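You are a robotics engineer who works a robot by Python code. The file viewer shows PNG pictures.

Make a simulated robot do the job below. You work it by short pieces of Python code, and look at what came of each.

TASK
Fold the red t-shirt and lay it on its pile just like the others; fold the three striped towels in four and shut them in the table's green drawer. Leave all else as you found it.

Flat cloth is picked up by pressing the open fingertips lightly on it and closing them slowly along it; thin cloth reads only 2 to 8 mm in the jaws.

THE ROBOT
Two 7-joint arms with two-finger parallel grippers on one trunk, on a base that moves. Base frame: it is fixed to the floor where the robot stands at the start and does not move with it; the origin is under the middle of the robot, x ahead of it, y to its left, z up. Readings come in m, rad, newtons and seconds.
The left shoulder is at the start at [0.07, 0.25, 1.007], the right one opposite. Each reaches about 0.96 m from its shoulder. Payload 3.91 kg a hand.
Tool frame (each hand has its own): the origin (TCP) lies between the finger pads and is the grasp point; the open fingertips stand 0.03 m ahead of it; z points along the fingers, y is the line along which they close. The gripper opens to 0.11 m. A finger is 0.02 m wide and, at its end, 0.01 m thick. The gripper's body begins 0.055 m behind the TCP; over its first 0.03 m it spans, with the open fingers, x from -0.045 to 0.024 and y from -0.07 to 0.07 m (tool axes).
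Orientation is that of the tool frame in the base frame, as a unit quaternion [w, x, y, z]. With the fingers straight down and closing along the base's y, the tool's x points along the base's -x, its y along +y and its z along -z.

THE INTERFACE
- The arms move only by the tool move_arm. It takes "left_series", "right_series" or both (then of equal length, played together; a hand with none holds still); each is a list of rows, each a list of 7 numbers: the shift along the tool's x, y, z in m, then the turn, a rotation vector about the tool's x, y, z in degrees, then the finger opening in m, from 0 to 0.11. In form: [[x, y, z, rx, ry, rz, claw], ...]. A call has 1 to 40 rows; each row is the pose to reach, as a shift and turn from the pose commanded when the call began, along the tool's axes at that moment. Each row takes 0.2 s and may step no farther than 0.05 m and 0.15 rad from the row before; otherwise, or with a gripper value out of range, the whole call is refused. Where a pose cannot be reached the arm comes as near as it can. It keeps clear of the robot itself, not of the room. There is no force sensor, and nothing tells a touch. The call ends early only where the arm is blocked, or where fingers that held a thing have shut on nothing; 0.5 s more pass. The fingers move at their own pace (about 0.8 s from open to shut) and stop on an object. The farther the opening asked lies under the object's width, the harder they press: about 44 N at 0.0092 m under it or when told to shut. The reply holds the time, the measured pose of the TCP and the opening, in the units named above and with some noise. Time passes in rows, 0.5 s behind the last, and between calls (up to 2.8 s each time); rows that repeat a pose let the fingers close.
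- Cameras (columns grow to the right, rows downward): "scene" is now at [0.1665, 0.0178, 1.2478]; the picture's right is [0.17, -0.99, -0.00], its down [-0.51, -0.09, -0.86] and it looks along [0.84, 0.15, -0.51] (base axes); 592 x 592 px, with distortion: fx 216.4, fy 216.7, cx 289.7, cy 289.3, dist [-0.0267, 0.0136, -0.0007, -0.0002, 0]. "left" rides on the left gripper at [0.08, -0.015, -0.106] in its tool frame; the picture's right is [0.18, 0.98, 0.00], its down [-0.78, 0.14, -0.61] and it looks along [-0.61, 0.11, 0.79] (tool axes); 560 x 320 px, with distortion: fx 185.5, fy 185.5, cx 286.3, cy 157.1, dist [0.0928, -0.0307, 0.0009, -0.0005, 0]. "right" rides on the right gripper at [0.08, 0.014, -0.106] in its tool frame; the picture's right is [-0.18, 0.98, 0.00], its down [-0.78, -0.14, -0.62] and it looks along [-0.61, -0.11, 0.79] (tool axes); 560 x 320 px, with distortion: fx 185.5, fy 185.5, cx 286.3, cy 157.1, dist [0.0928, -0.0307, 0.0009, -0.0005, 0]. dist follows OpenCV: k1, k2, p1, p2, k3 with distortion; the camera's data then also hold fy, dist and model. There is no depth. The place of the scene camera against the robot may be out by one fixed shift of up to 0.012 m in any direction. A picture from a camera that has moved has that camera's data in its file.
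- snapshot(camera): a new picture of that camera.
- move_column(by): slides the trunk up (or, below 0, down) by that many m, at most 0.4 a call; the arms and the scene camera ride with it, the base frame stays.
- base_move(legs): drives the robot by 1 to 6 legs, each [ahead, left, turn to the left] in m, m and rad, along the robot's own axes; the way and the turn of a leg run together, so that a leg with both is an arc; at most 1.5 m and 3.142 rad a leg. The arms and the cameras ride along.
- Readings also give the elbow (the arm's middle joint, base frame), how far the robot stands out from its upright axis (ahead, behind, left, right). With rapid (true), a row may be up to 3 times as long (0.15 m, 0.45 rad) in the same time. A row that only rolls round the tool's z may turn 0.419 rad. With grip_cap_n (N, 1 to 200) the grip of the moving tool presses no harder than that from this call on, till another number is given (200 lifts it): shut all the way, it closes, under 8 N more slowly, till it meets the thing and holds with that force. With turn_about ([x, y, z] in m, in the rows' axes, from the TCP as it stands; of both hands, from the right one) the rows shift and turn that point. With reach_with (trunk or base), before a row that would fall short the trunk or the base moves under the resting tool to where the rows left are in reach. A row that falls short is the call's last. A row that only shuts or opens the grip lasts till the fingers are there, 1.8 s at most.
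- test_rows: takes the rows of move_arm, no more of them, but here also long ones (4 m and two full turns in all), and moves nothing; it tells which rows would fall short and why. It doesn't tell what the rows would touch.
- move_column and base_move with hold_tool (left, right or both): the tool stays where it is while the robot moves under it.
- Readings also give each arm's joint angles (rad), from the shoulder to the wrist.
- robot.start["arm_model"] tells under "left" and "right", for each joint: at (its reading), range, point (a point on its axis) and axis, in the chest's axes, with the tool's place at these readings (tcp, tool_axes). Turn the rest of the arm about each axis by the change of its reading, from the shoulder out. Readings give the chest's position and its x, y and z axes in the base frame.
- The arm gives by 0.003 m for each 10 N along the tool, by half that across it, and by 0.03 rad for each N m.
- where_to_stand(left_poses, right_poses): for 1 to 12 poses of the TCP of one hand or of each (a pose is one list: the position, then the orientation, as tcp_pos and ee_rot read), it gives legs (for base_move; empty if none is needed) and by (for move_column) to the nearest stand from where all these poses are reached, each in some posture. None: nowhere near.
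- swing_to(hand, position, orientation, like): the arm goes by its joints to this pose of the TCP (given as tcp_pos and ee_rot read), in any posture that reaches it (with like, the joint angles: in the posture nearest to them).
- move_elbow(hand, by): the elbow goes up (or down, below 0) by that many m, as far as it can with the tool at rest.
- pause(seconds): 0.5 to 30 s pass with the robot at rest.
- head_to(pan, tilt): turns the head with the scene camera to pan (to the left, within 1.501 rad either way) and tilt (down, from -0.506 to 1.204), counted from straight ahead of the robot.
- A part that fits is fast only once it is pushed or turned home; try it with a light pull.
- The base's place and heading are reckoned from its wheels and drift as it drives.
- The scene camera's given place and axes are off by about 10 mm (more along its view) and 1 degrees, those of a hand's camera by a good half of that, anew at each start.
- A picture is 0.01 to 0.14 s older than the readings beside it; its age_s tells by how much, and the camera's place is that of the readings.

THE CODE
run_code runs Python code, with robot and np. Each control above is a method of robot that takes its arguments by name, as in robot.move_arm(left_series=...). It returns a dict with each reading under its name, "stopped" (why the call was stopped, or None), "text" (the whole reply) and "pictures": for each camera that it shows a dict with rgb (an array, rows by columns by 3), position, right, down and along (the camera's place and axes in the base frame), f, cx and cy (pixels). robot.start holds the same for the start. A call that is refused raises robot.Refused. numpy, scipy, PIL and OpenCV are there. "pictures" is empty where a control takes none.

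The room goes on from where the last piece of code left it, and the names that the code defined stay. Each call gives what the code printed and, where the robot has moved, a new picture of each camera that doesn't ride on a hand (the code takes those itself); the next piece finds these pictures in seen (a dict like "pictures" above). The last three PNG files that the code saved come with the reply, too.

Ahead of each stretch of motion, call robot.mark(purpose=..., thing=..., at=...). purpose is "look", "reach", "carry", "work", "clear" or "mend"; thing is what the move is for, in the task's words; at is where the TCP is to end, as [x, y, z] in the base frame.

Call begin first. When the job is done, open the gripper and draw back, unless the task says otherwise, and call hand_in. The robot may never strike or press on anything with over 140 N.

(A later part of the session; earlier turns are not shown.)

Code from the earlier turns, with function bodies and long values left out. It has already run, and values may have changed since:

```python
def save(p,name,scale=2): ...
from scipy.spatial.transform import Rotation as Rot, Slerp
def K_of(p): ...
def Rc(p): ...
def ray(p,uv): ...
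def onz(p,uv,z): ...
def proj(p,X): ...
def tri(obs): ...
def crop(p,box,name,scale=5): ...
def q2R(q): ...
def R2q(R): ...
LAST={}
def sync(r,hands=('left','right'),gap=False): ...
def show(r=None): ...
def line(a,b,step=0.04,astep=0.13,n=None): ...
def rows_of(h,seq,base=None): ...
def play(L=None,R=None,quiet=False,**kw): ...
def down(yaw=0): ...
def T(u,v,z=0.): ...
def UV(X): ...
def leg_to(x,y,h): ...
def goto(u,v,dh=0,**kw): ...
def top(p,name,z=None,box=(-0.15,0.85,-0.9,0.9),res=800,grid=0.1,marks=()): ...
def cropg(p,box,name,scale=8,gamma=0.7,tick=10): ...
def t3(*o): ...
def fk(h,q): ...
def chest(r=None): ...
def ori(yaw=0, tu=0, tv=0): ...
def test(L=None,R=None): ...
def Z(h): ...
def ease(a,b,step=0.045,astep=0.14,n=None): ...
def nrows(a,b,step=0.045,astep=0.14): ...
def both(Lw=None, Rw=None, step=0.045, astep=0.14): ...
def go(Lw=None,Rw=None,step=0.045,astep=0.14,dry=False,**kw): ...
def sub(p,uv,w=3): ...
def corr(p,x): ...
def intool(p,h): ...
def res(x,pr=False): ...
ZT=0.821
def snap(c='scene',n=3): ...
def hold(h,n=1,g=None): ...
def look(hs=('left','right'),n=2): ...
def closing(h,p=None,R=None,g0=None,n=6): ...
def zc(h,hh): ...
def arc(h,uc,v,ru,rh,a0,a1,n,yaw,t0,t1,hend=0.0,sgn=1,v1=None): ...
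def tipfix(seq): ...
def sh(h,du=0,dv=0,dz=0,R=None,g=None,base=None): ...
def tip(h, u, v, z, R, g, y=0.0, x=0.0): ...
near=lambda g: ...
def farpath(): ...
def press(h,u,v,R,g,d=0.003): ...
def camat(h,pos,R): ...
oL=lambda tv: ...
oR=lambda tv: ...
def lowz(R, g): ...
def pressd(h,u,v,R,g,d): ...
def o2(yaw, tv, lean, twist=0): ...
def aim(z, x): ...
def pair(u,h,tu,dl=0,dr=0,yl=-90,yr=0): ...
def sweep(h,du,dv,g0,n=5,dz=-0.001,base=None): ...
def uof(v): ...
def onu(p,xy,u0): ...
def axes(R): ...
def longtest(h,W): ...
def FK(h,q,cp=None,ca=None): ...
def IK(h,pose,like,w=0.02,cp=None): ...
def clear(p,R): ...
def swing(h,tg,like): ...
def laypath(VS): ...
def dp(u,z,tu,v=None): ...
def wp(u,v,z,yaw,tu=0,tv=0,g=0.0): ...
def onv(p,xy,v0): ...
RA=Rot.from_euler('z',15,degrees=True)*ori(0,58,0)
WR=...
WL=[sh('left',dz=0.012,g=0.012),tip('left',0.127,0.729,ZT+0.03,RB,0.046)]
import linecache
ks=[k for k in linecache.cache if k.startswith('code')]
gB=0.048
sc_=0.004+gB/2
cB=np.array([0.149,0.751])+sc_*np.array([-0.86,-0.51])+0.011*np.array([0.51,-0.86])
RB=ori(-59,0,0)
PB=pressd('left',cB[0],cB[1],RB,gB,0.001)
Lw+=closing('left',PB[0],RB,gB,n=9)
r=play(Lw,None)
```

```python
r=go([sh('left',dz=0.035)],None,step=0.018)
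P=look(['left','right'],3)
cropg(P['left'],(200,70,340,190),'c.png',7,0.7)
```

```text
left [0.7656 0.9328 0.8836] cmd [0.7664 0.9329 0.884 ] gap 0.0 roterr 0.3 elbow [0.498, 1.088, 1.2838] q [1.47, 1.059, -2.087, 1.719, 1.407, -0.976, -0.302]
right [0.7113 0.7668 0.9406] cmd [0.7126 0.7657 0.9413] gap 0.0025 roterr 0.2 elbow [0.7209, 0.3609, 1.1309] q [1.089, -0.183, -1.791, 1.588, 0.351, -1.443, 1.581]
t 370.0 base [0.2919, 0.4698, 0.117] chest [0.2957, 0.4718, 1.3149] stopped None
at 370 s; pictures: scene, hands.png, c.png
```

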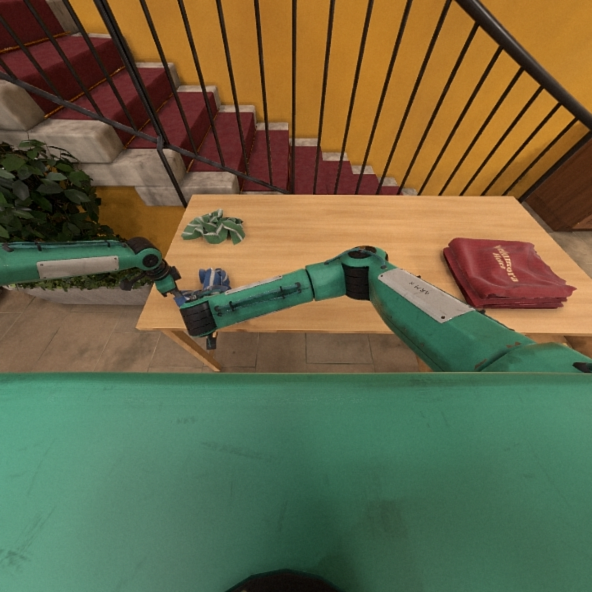

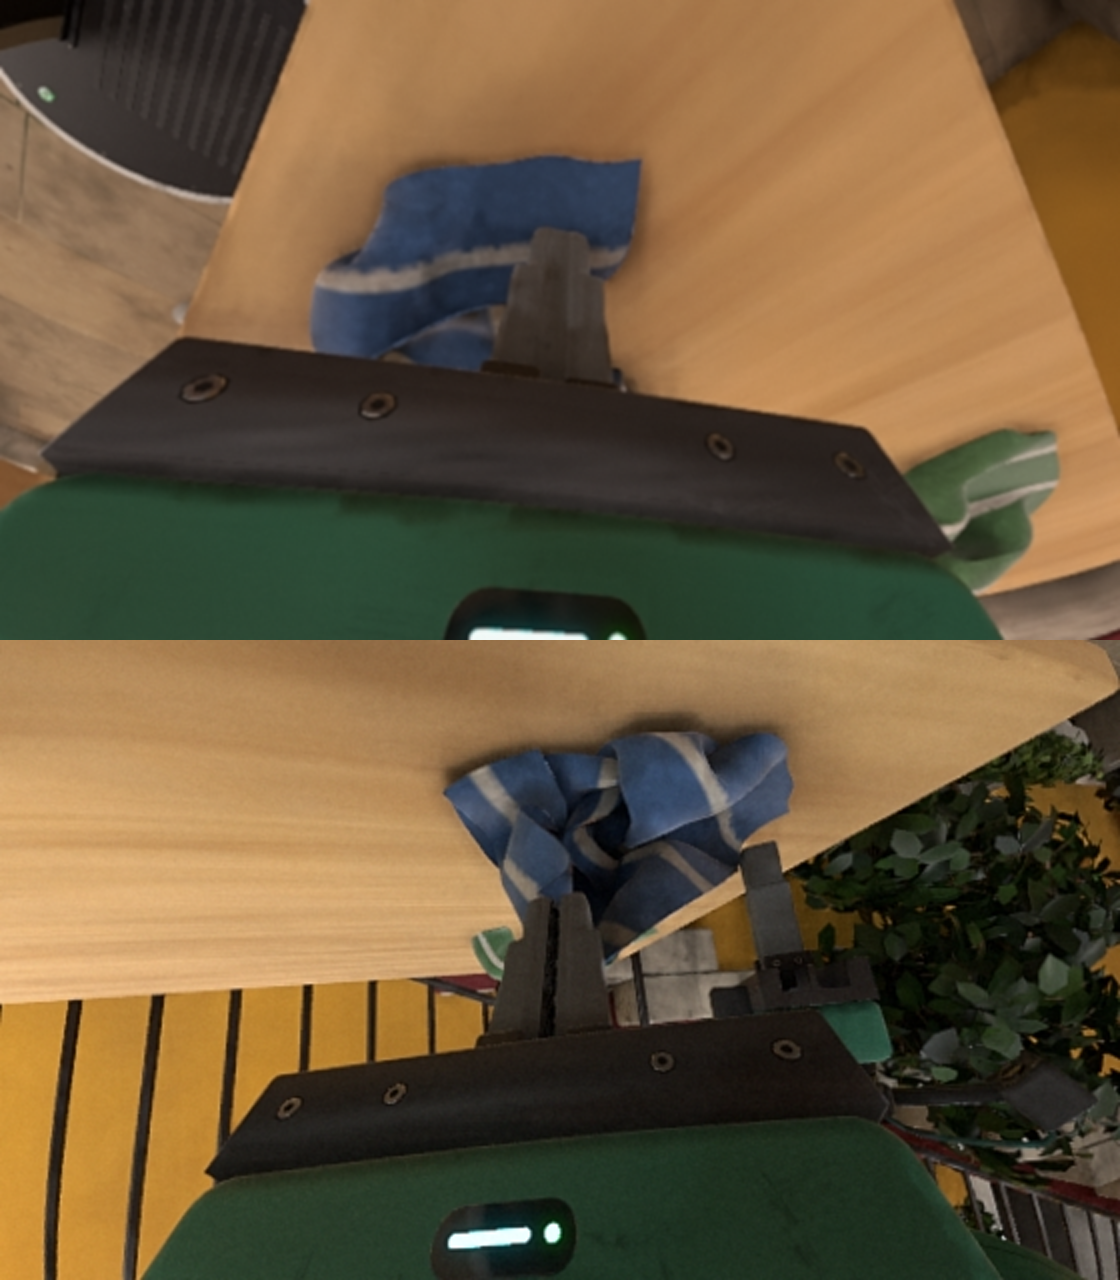

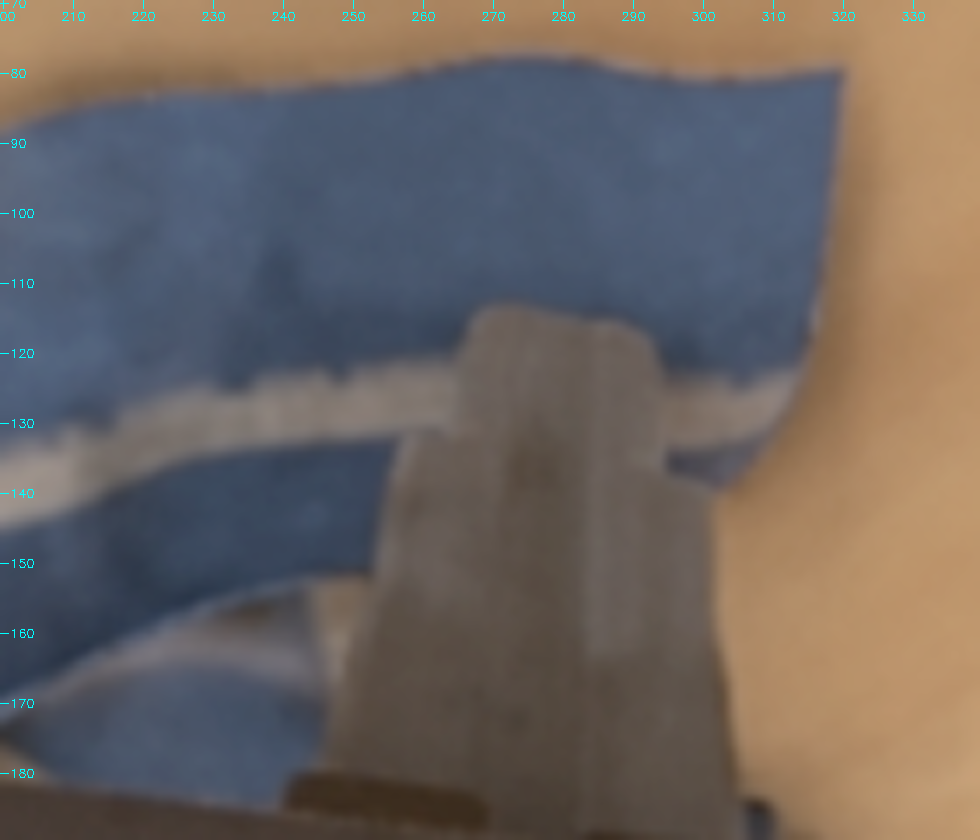

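```python
P=look(['left','right','scene'],8)
L_=P['left']; R_=P['right']
cropg(R_,(290,35,410,135),'c.png',9,0.6)
cropg(L_,(140,60,340,200),'c2.png',5,0.7)
for xy in [(320,79.5),(275,78),(198,90),(313,127)]:
    print(xy,[(z,UV(onz(L_,xy,ZT+z).ravel())[:2].round(3).tolist(),proj(R_,onz(L_,xy,ZT+z).ravel()).round(0).tolist()) for z in (0,0.015,0.03)])
```

```text
(320, 79.5) [(0, [0.139, 0.768], [[390.0, 82.0]]), (0.015, [0.134, 0.769], [[396.0, 89.0]]), (0.03, [0.129, 0.771], [[402.0, 97.0]])]
(275, 78) [(0, [0.111, 0.745], [[392.0, 69.0]]), (0.015, [0.109, 0.748], [[398.0, 78.0]]), (0.03, [0.107, 0.752], [[404.0, 88.0]])]
(198, 90) [(0, [0.07, 0.695], [[381.0, 41.0]]), (0.015, [0.072, 0.703], [[390.0, 55.0]]), (0.03, [0.074, 0.712], [[398.0, 70.0]])]
(313, 127) [(0, [0.166, 0.735], [[359.0, 92.0]]), (0.015, [0.159, 0.739], [[367.0, 98.0]]), (0.03, [0.151, 0.744], [[374.0, 105.0]])]
at 370 s; pictures: hands.png, c.png, c2.png
```

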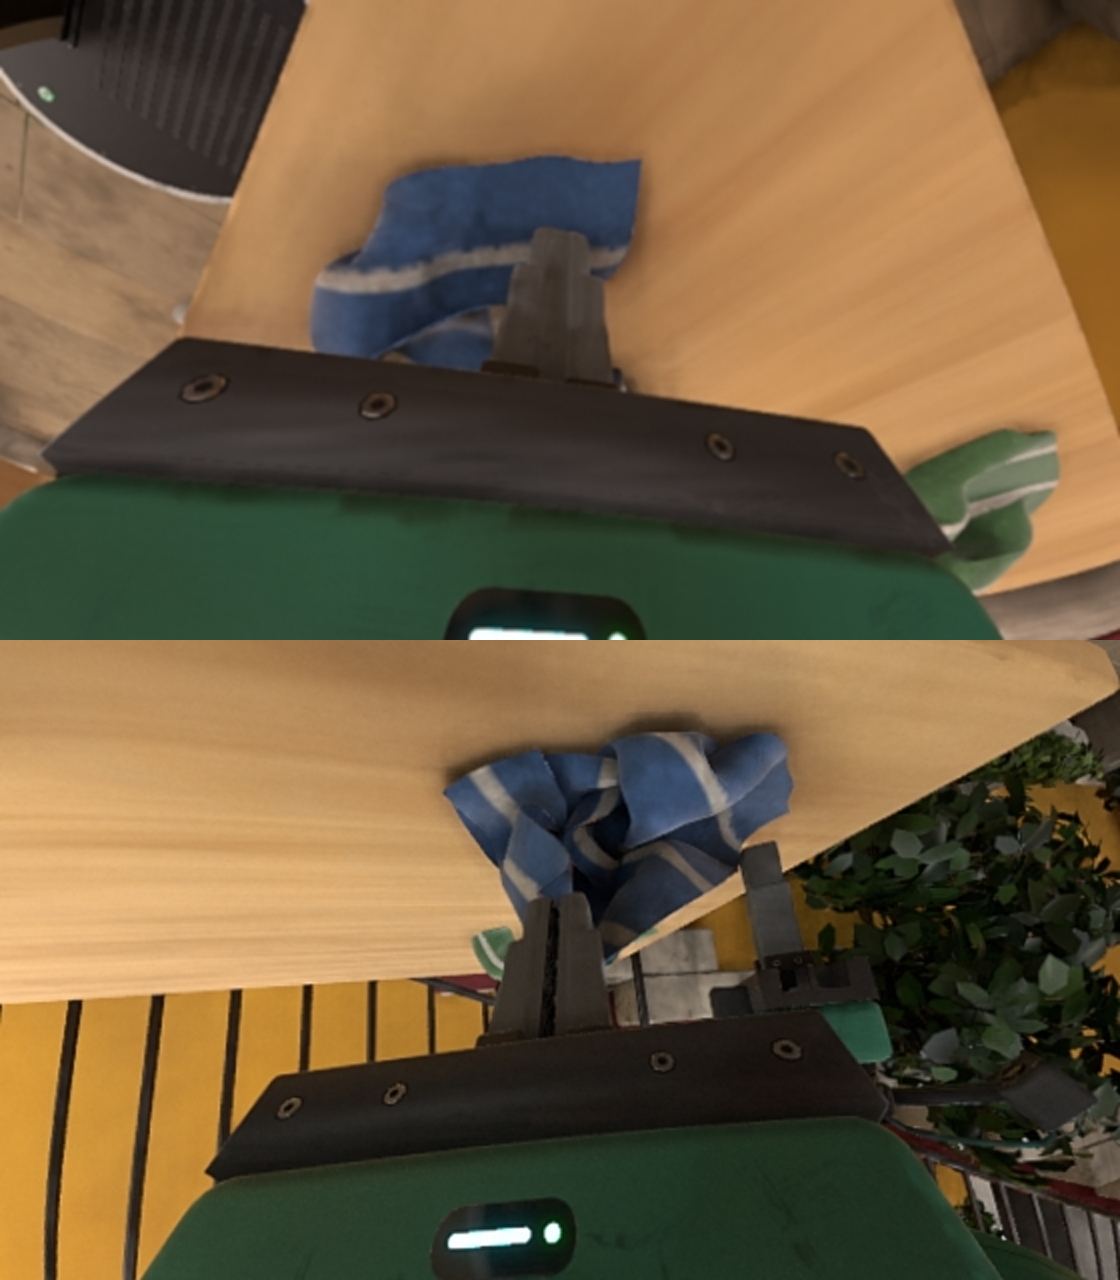

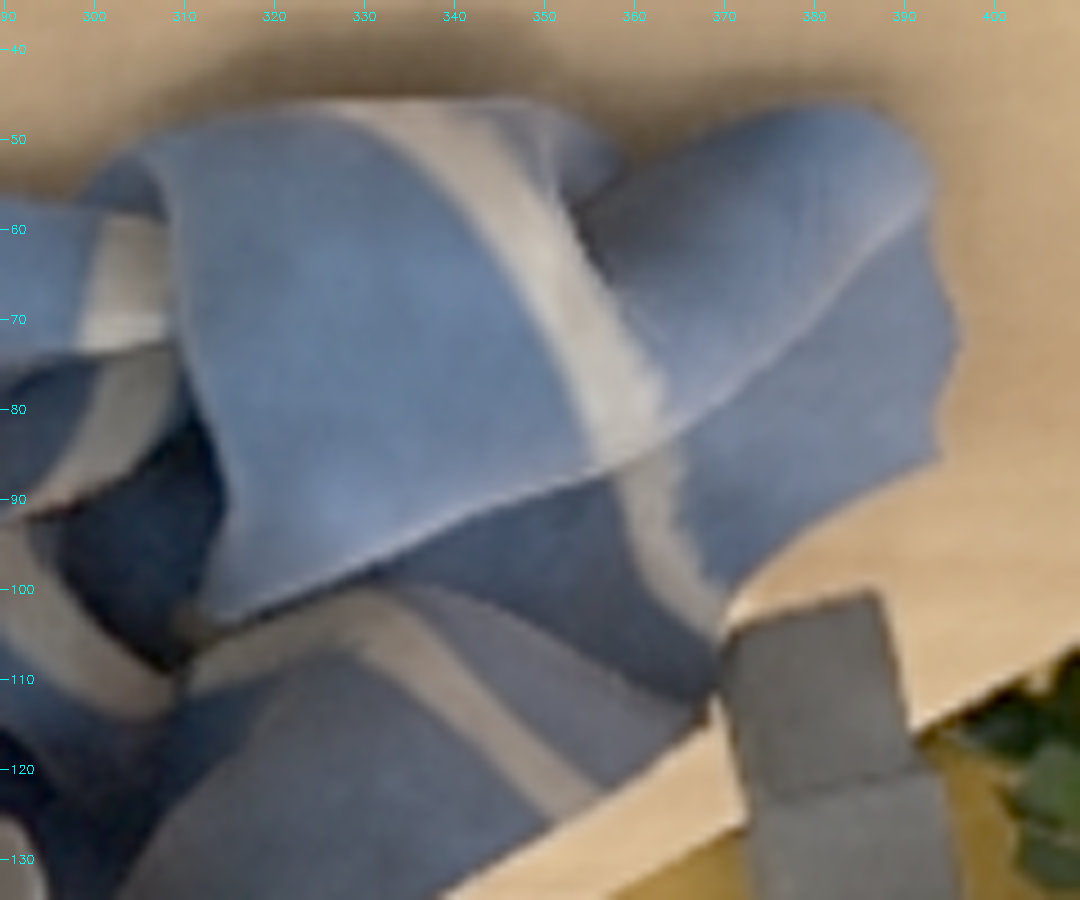

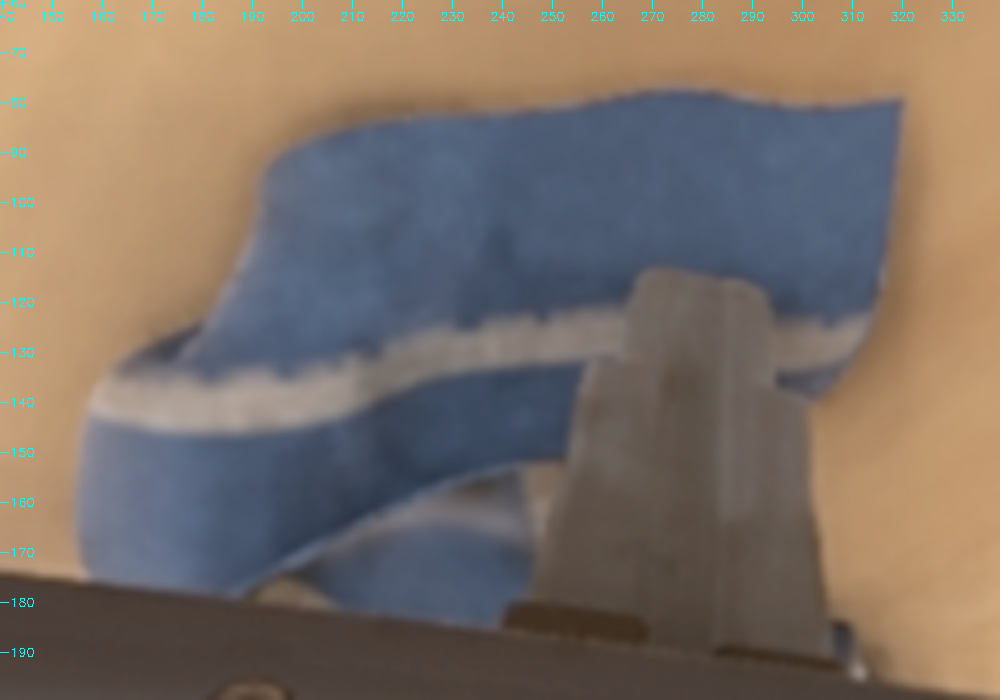

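```python
gB=0.044
RB=ori(-52,-2.4,-1.8)
PB=pressd('left',0.1373,0.7485,RB,gB,0.002)
robot.mark(purpose='mend',thing='blue striped towel',at=[float(x) for x in PB[0]])
Lw,_=both([sh('left',du=-0.003,dv=0.004,dz=0.035,base=PB),sh('left',dz=0.008,base=PB),PB],None,step=[0.008,0.015,0.005])
Lw+=sweep('left',-0.79*0.02,-0.61*0.02,gB,n=7,dz=0.0,base=PB)
r=play(Lw,None)
P=look(['left','right'],3)
```

```text
left [0.7572 0.9418 0.8506] cmd [0.7574 0.9418 0.8496] gap 0.002 roterr 0.4 elbow [0.5008, 1.0848, 1.27] q [1.41, 1.044, -2.096, 1.644, 1.473, -0.925, -0.26]
right [0.7109 0.7668 0.9404] cmd [0.7126 0.7657 0.9413] gap 0.0025 roterr 0.2 elbow [0.7209, 0.3609, 1.13] q [1.089, -0.183, -1.789, 1.59, 0.353, -1.445, 1.581]
t 373.3 base [0.2919, 0.4698, 0.117] chest [0.2956, 0.4718, 1.3137] stopped None
at 373 s; pictures: scene, hands.png
```

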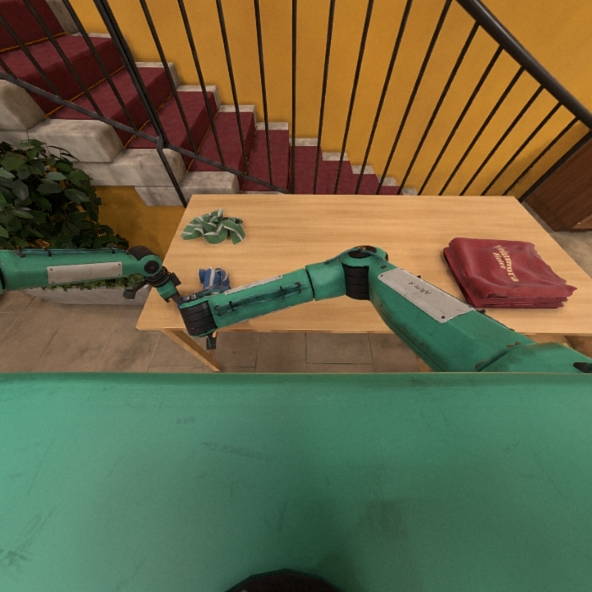

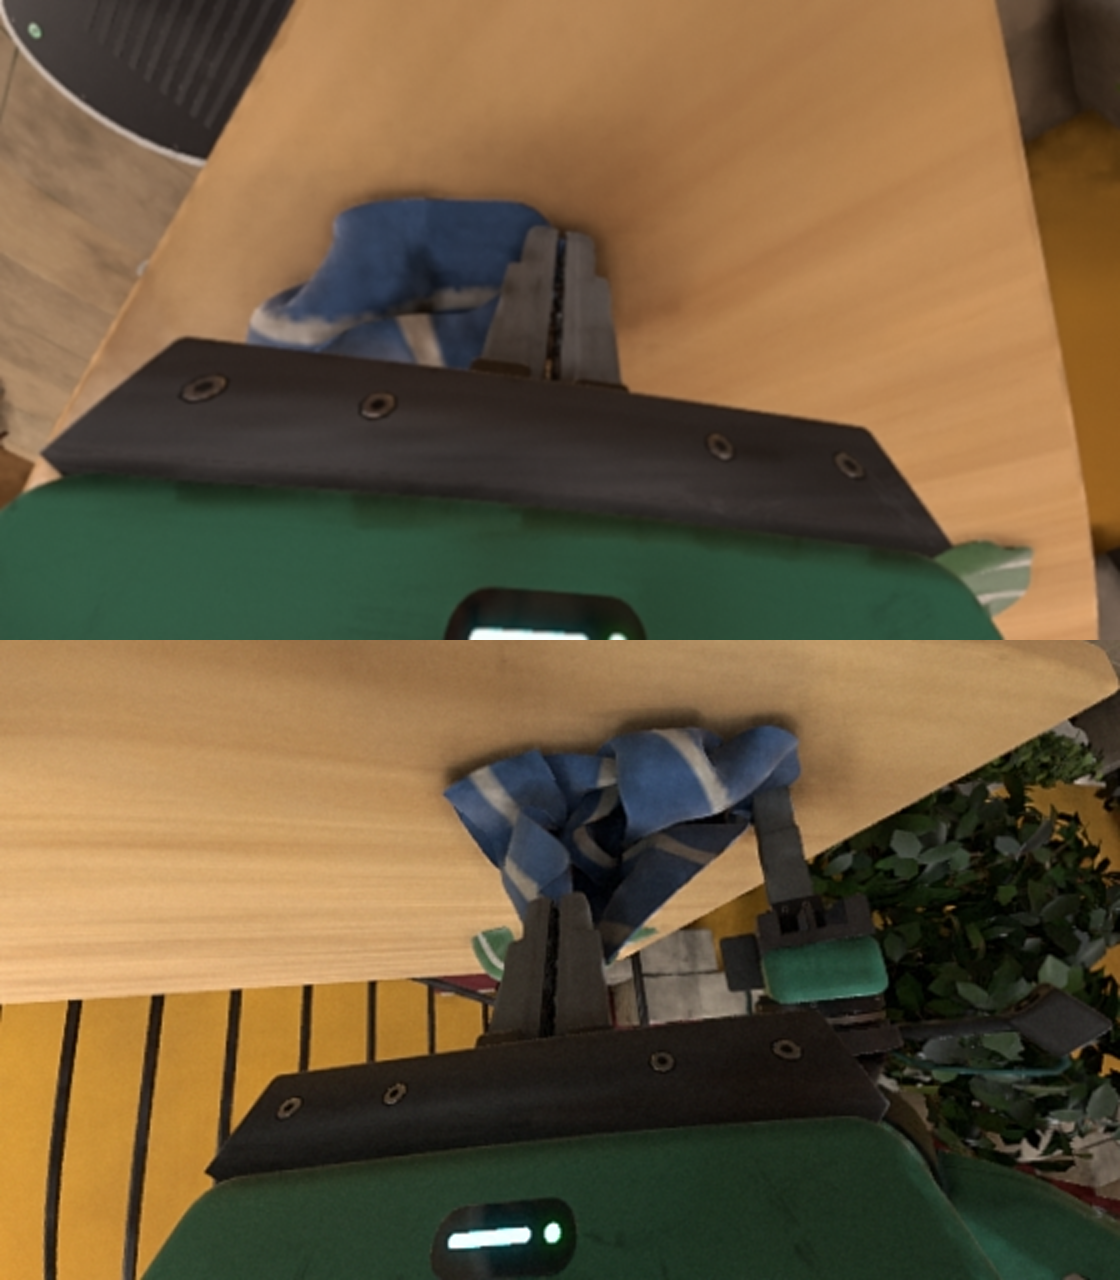

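```python
def two(u,h,vc=0.33,sp=0.255,tu=0,tvL=0,tvR=-10,duL=0,dhL=0,yL=-90,yR=90):
    return tip('left',u+duL,vc+sp/2,ZT+h+dhL,ori(yL,tu,tvL),0.0),tip('right',u,vc-sp/2,ZT+h,ori(yR,tu,tvR),0.0)
def chk(WL,WR):
    for h,W in (('left',WL),('right',WR)):
        if not W: continue
        q=np.array(LAST[h+'_joint angles'])
        for w in W:
            q,e=IK(h,w,q); print(h[0],q.round(2),round(e,3),UV(FK(h,q)[2][3]).round(2))
for tu in (0,10,20):
    S_=[(tip('left',0.12,0.735,ZT+0.09,ori(-62,0,0),0),tip('right',0.09,0.545,ZT+0.12,ori(45,22,0),0)),two(0.11,0.25,0.54,0.235,8,yL=-80,yR=75),two(0.04,0.40,0.40,0.25,tu+5),two(-0.05,0.42,tu=tu),two(-0.05,0.31,tu=tu)]
    WL=[a for a,b in S_]; WR=[b for a,b in S_]
    print(tu); r=go(WL,WR,dry=True)
chk(WL,WR)
```

```text
0
every row is in reach
10
left hand would fall short: row 20, 21 (row 20: joint 4 at its end (1 is at the shoulder); short by 0.01 m and 0.0 rad; the last pose is in reach with the trunk moved by -0.05 m; with reach_with the robot looks for a place from which the rows are in reach)
20
left hand would fall short: row 17, 18, 19, 20, 21 (row 17: joint 4 at its end (1 is at the shoulder); short by 0.01 m and 0.0 rad; the last pose is in reach with the trunk moved by -0.15 m; with reach_with the robot looks for a place from which the rows are in reach)
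right hand would fall short: row 20, 21 (row 20: joint 4 at its end (1 is at the shoulder); short by 0.031 m and 0.0 rad; the last pose is in reach with the trunk moved by -0.1 m; with reach_with the robot looks for a place from which the rows are in reach)
l [ 1.57  1.14 -2.07  1.81  1.44 -1.09 -0.37] 0.0 [-0.14  0.93  1.3 ]
l [ 1.83  1.17 -1.94  2.11  1.47 -1.32 -0.44] 0.0 [-0.15  0.94  1.35]
l [ 2.1   0.95 -1.74  2.45  1.53 -1.47 -0.06] 0.0 [-0.11  0.89  1.44]
l [ 2.2   0.68 -1.62  2.49  1.84 -1.49  0.23] 0.099 [-0.06  0.82  1.5 ]
l [ 1.95  0.59 -1.8   2.49  1.53 -1.45  0.33] 0.348 [-0.    0.78  1.44]
r [ 1.22 -0.2  -1.67  1.47  0.85 -1.56  0.92] 0.0 [0.03 0.18 1.18]
r [ 1.43  0.01 -1.49  1.62  1.29 -1.83  0.26] 0.0 [0.07 0.09 1.26]
r [ 1.7   0.35 -1.36  2.23  1.44 -1.99  0.23] 0.0 [ 0.05 -0.04  1.37]
r [ 1.78  0.5  -1.23  2.47  1.77 -1.99  0.39] 0.0 [ 0.02 -0.1   1.4 ]
r [ 1.54  0.47 -1.45  2.49  1.45 -1.97  0.41] 0.169 [ 0.03 -0.09  1.31]
at 373 s; pictures: scene
```

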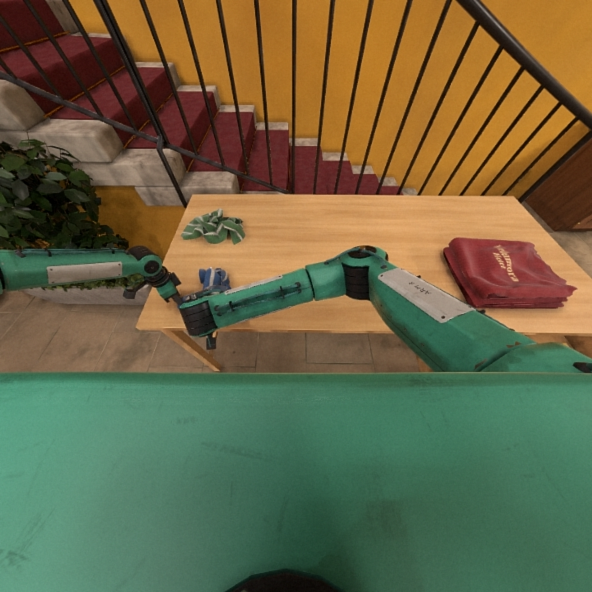

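```python
S_=[(tip('left',0.12,0.735,ZT+0.09,ori(-62,0,0),0),tip('right',0.09,0.545,ZT+0.12,ori(45,22,0),0)),two(0.11,0.25,0.56,0.235,8,yL=-80,yR=75,tvR=-5),two(0.07,0.40,0.42,0.25,7,tvR=-4),two(0.03,0.45,0.35,0.255,7,tvR=0)]
WL=[a for a,b in S_]; WR=[b for a,b in S_]
st=[0.025,0.035,0.035,0.025]
r=go(WL,WR,step=st,dry=True)
if 'every' in r['text']:
    robot.mark(purpose='work',thing='blue striped towel',at=[float(x) for x in WL[-1][0]])
    r=go(WL,WR,step=st)
    P=look(['left','right','scene'],2)
    cropg(P['scene'],(170,130,420,380),'c.png',4,0.8)
```

```text
every row is in reach
left [0.6937 0.6721 1.3009] cmd [0.6944 0.672  1.3008] gap 0.0018 roterr 0.2 elbow [0.5479, 1.0201, 1.4779] q [2.155, 0.78, -1.669, 2.211, 1.967, -1.559, -0.152]
right [0.7252 0.4193 1.303 ] cmd [0.7265 0.419  1.3038] gap 0.0025 roterr 0.2 elbow [0.735, 0.054, 1.4208] q [1.878, 0.614, -1.358, 2.155, 1.874, -1.745, 0.005]
t 378.8 base [0.2919, 0.4698, 0.117] chest [0.2962, 0.4694, 1.3142] stopped None
at 380 s; pictures: scene, hands.png, c.png
```

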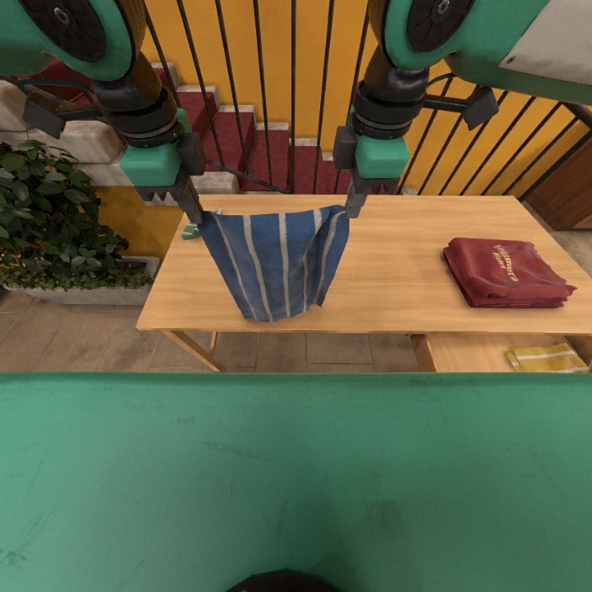

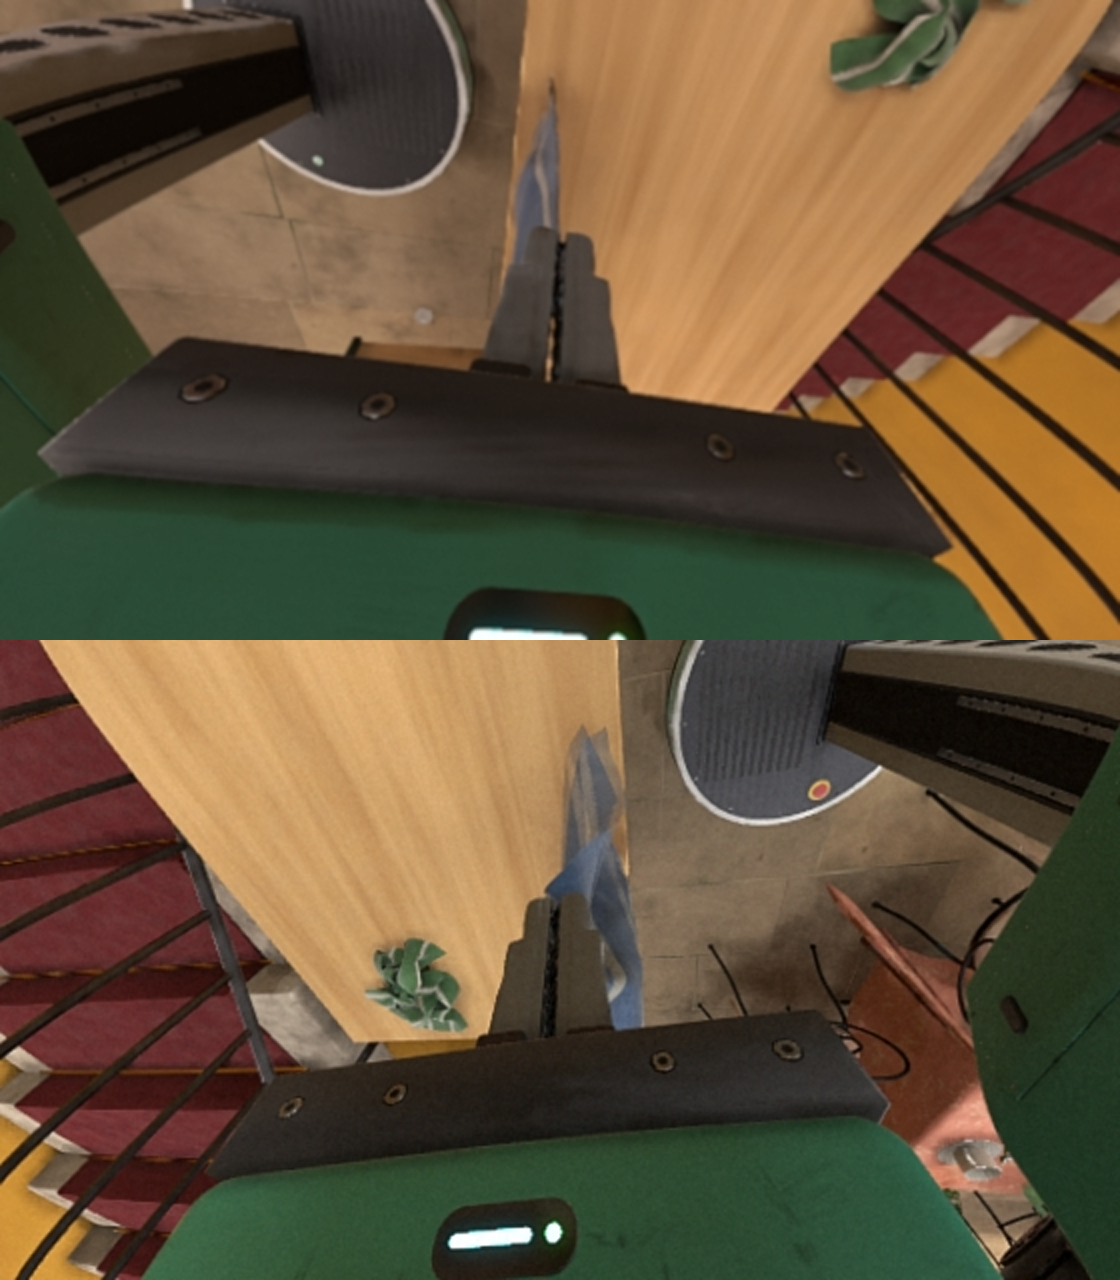

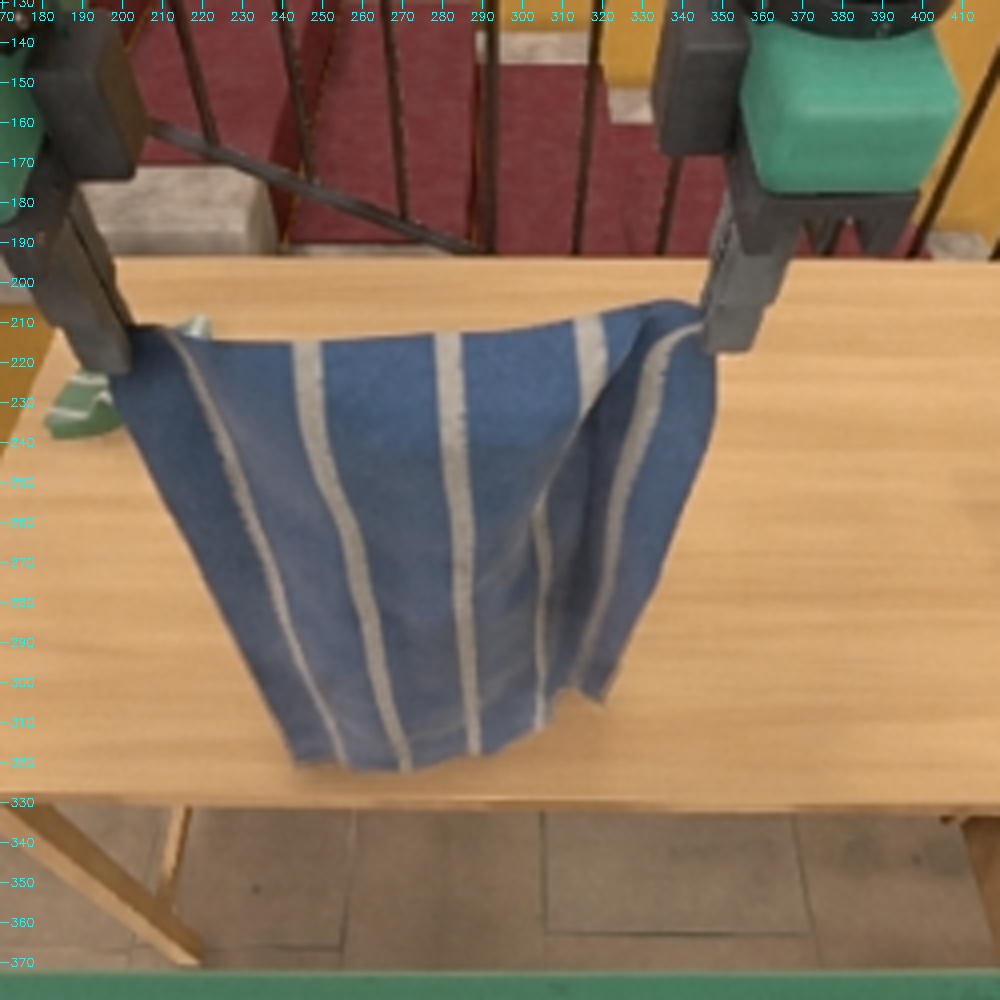

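```python
kw=dict(vc=0.31,sp=0.262,tvR=0)
S_=[two(-0.05,0.445,tu=0,vc=0.33,sp=0.26,tvR=0),two(-0.045,0.35,tu=0,vc=0.32,sp=0.262,tvR=0),two(0.07,0.27,tu=3,**kw),two(0.22,0.19,tu=8,**kw),two(0.35,0.145,tu=14,**kw),two(0.45,0.13,tu=20,**kw)]
WL=[a for a,b in S_]; WR=[b for a,b in S_]
st=[0.02,0.035,0.04,0.04,0.035,0.025]
r=go(WL,WR,step=st,dry=True)
if 'every' in r['text']:
    robot.mark(purpose='work',thing='blue striped towel',at=[float(x) for x in WL[-1][0]])
    r=go(WL,WR,step=st)
    P=look(['left','right','scene'],4)
    top(P['scene'],'top.png',box=(-0.05,0.6,0.0,0.65),res=1500,grid=0.05)
```

```text
every row is in reach
left [1.109  0.6882 0.978 ] cmd [1.1091 0.6878 0.9792] gap 0.0018 roterr 0.1 elbow [0.716, 0.826, 1.2689] q [1.471, 0.183, -1.887, 0.796, 1.497, -0.986, -0.859]
right [1.1416 0.4295 0.9816] cmd [1.1421 0.4278 0.9822] gap 0.0025 roterr 0.2 elbow [0.7831, 0.2, 1.2391] q [1.379, 0.237, -1.621, 0.815, 1.283, -1.086, -0.916]
t 389.2 base [0.2919, 0.4698, 0.117] chest [0.2984, 0.4695, 1.3144] stopped None
at 389 s; pictures: scene, hands.png, top.png
```

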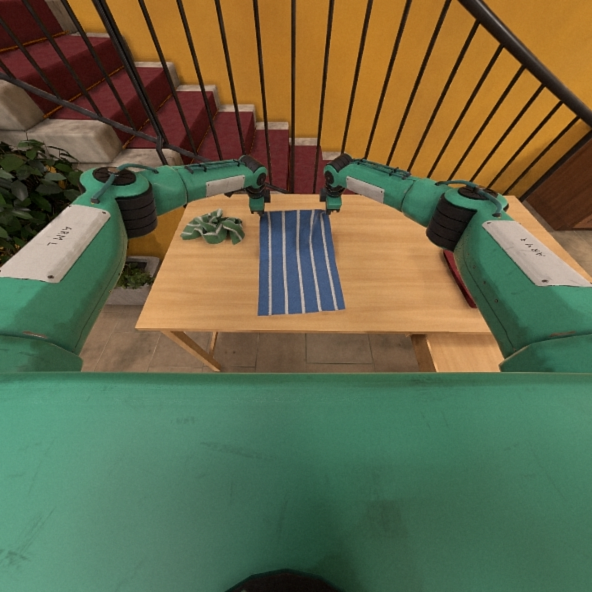

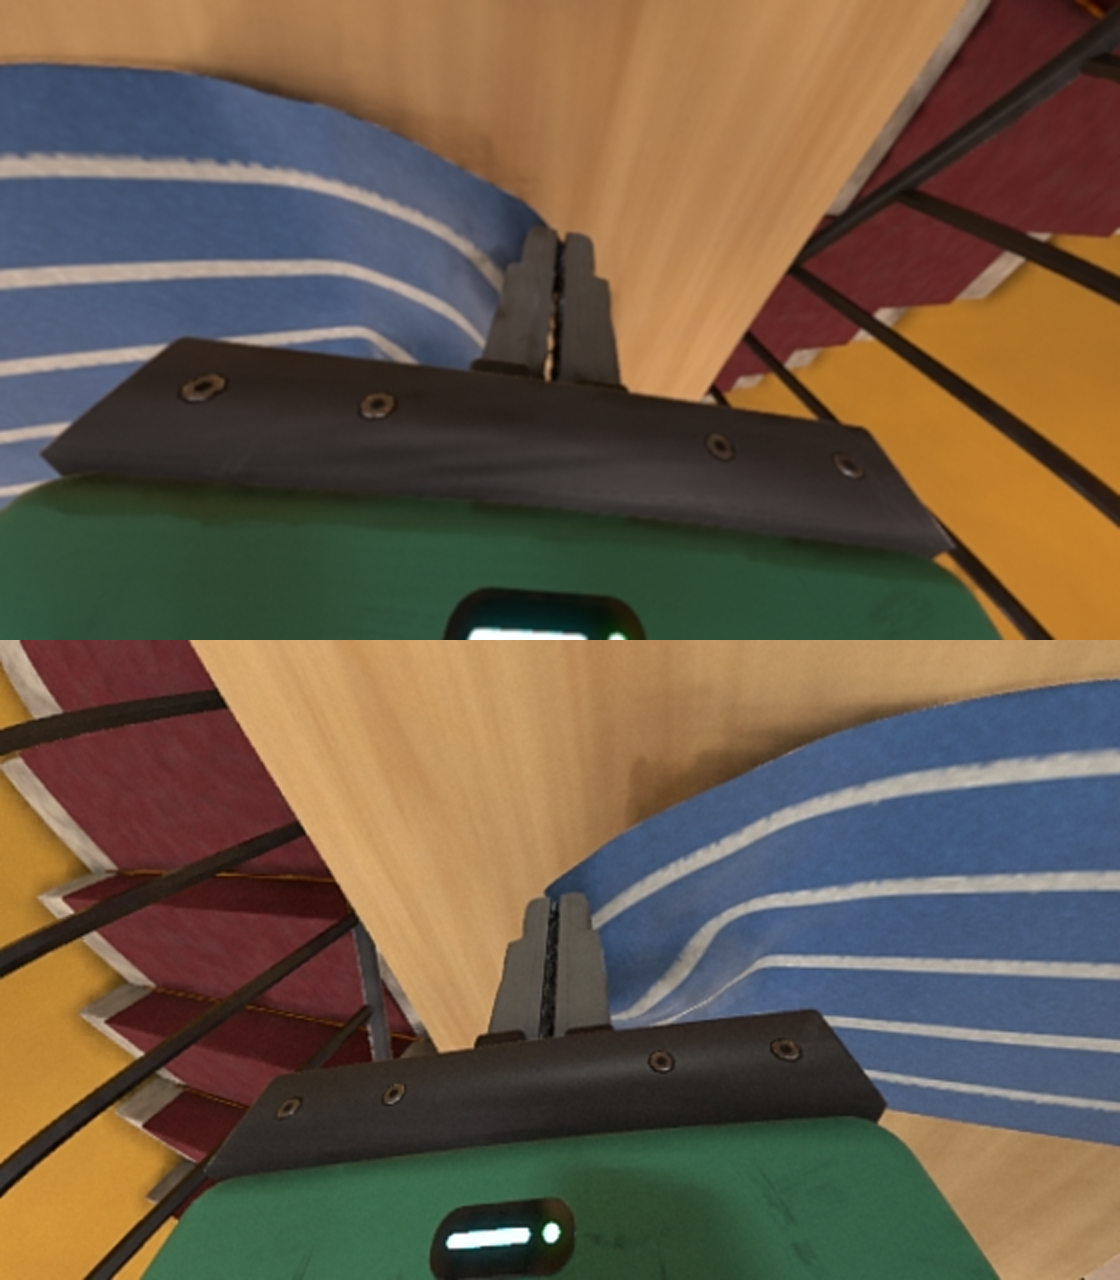

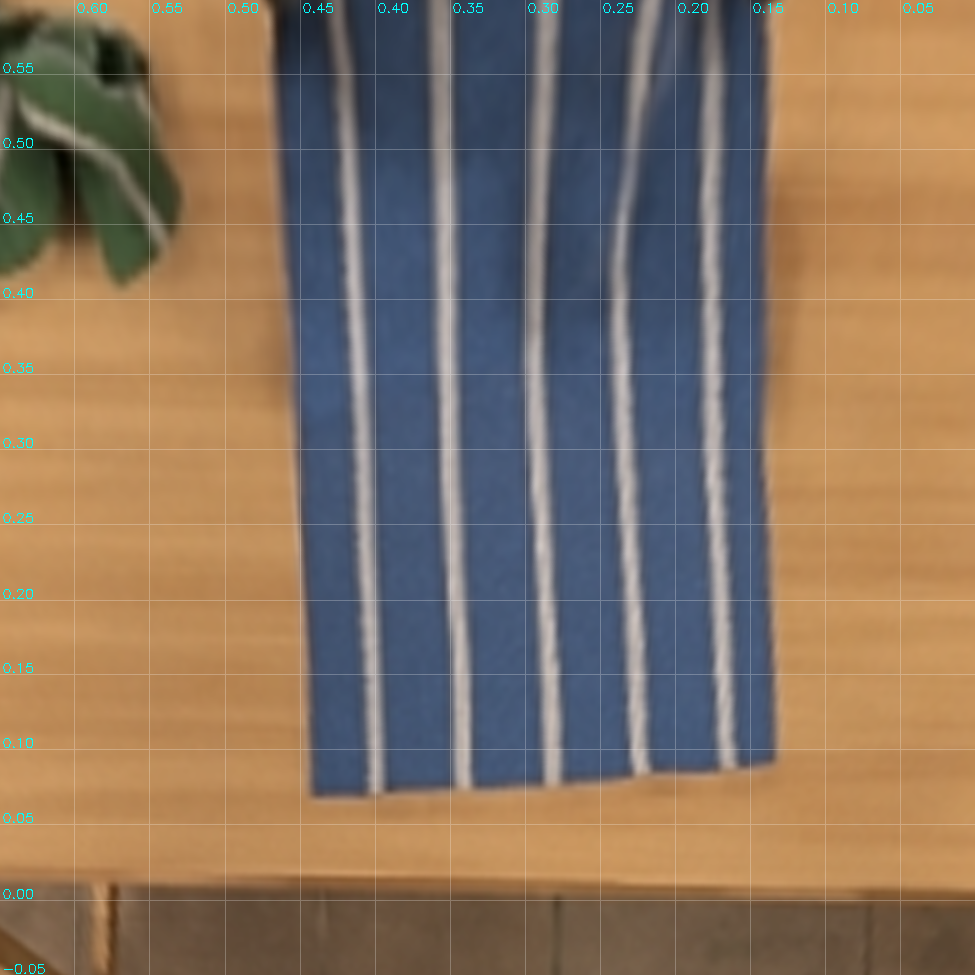

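```python
def pr(uL,vL,uR,vR,h,tu,yaw=3.5,g=0.0):
    Z=Rot.from_euler('z',yaw,degrees=True)
    return tip('left',uL,vL,ZT+h,Z*ori(-90,tu,0),g),tip('right',uR,vR,ZT+h,Z*ori(90,tu,0),g)
S_=[]
for u,h,tu,k in [(0.385,0.172,22,0.3),(0.30,0.18,27,0.7),(0.215,0.148,34,1),(0.15,0.095,41,1),(0.112,0.045,45,1)]:
    vc=0.2875+(u-0.08)*0.05; sp=0.262+0.018*k
    S_.append(pr(u-0.011*k,vc+sp/2,u+0.011*k,vc-sp/2,h,tu,3.5*k))
WL=[a for a,b in S_]; WR=[b for a,b in S_]
st=[0.03,0.033,0.033,0.03,0.025]
r=go(WL,WR,step=st,dry=True)
if 'every' in r['text']:
    robot.mark(purpose='work',thing='blue striped towel',at=[float(x) for x in WL[-1][0]])
    r=go(WL,WR,step=st)
    P=look(['left','right','scene'],4)
    top(P['scene'],'top.png',box=(-0.05,0.45,0.0,0.6),res=1800,grid=0.05)
```

```text
every row is in reach
left [0.7528 0.6281 0.888 ] cmd [0.7537 0.6294 0.8872] gap 0.0018 roterr 0.2 elbow [0.661, 0.9242, 1.205] q [1.299, 0.447, -2.201, 2.079, 0.195, -1.475, 0.595]
right [0.8081 0.3573 0.8911] cmd [0.8107 0.3544 0.8902] gap 0.0026 roterr 0.4 elbow [0.672, -0.0129, 1.1639] q [1.049, 0.799, -1.876, 2.11, 0.028, -1.225, 0.155]
t 392.9 base [0.2919, 0.4698, 0.117] chest [0.296, 0.4683, 1.3146] stopped None
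at 393 s; pictures: scene, hands.png, top.png
```

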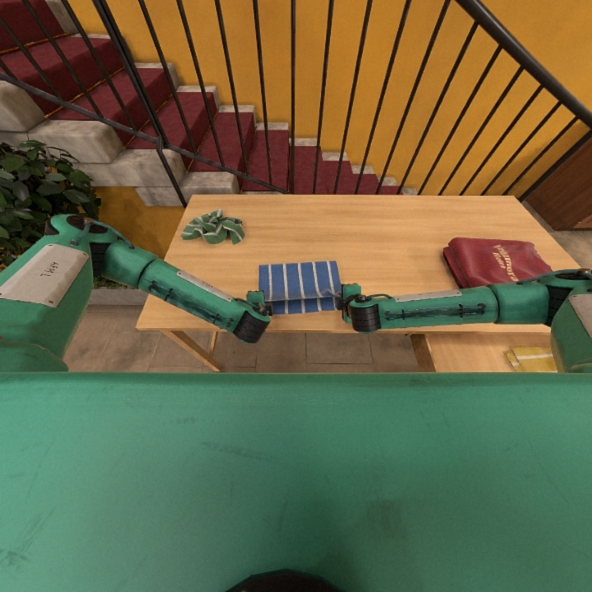

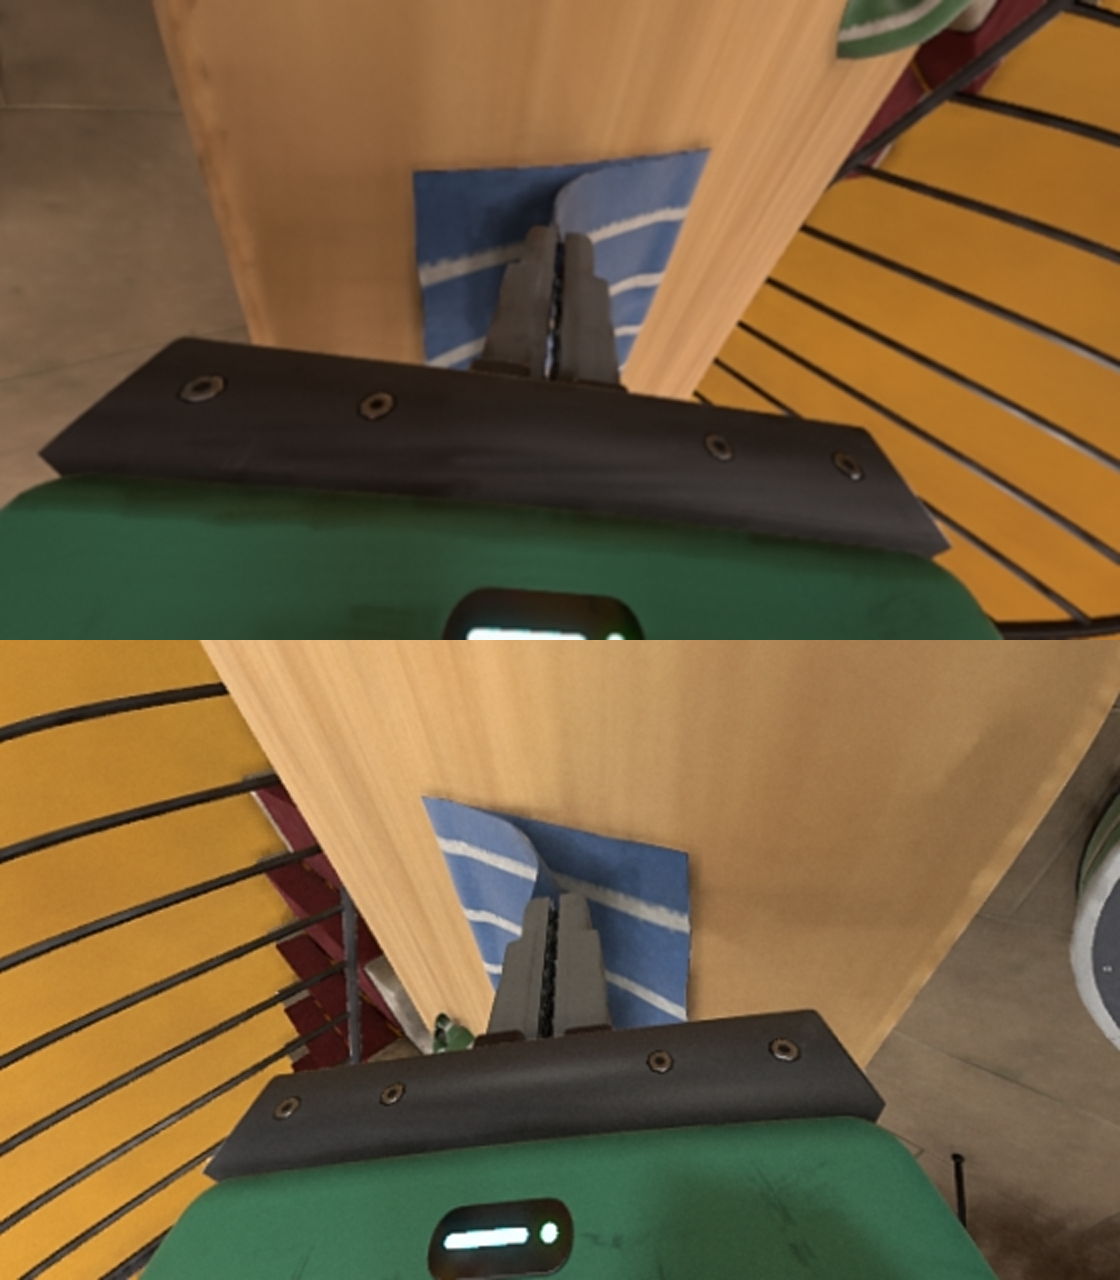

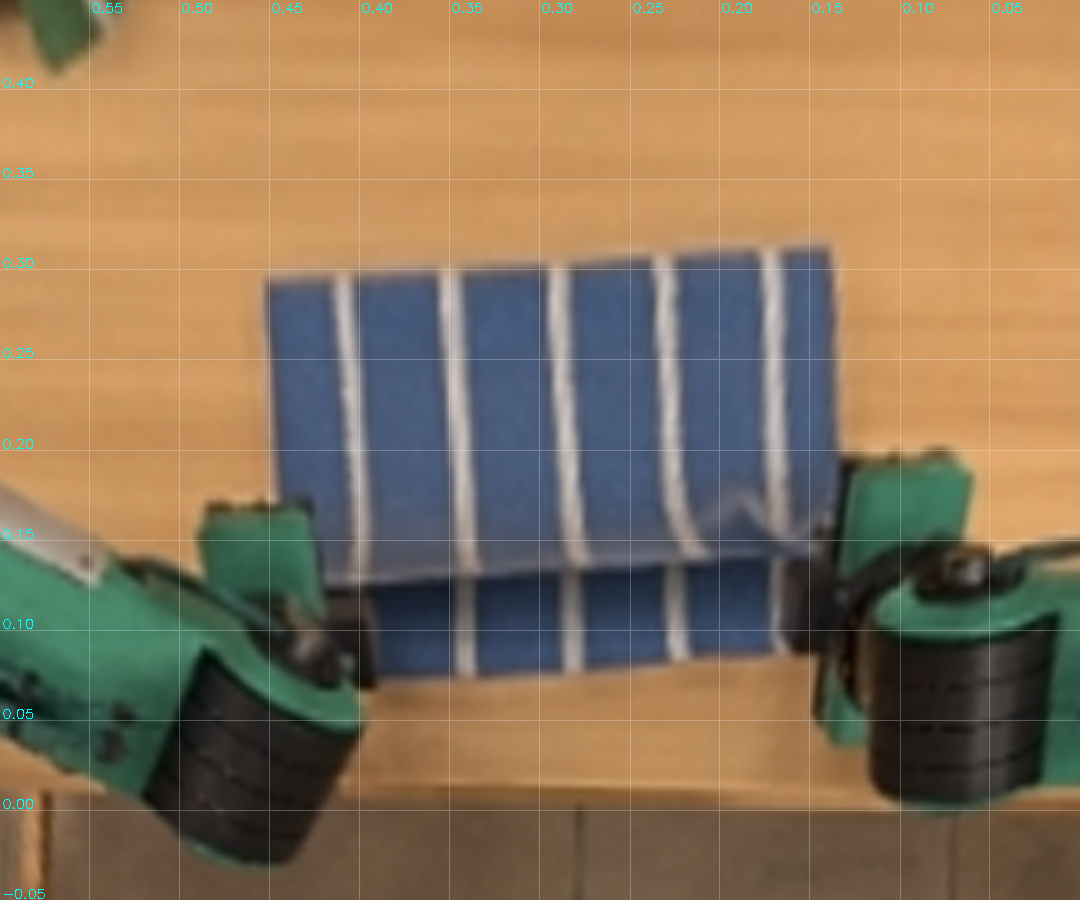

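```python
cl=UV(onz(P['left'],(207,85.7),ZT+0.001).ravel()); cr=UV(onz(P['right'],(344,106.5),ZT+0.001).ravel())
fl=UV(onz(P['left'],(355,74.5),ZT+0.004).ravel()); fr=UV(onz(P['right'],(211.5,78.5),ZT+0.004).ravel())
print(cl,cr,fl,fr)
a=pr(cl[0]+0.016,cl[1]-0.012,cr[0]+0.020,cr[1]+0.013,0.025,45); b=pr(cl[0]+0.008,cl[1]-0.012,cr[0]+0.012,cr[1]+0.013,0.012,45)
print(UV(b[0][0]),UV(b[1][0]),np.linalg.norm(b[0][0]-b[1][0]))
r=go([a[0],b[0]],[a[1],b[1]],step=0.014)
P=look(['left','right','scene'],4)
top(P['scene'],'top.png',box=(-0.05,0.45,0.0,0.6),res=1800,grid=0.05)
```

```text
[0.0685 0.4424 0.822 ] [0.0893 0.1383 0.822 ] [0.2854 0.4522 0.825 ] [0.3118 0.1459 0.825 ]
[0.0553 0.4291 0.8542] [0.0801 0.15   0.8572] 0.2801500412365681
left [0.7279 0.6256 0.8549] cmd [0.7293 0.6276 0.8542] gap 0.0018 roterr 0.2 elbow [0.6441, 0.924, 1.164] q [1.178, 0.454, -2.187, 2.051, 0.099, -1.506, 0.588]
right [0.7864 0.3565 0.8586] cmd [0.789  0.3539 0.8572] gap 0.0026 roterr 0.3 elbow [0.6631, -0.0089, 1.142] q [0.972, 0.782, -1.895, 2.08, -0.063, -1.232, 0.202]
t 394.3 base [0.2919, 0.4698, 0.117] chest [0.296, 0.4685, 1.3143] stopped None
at 394 s; pictures: scene, hands.png, top.png
```

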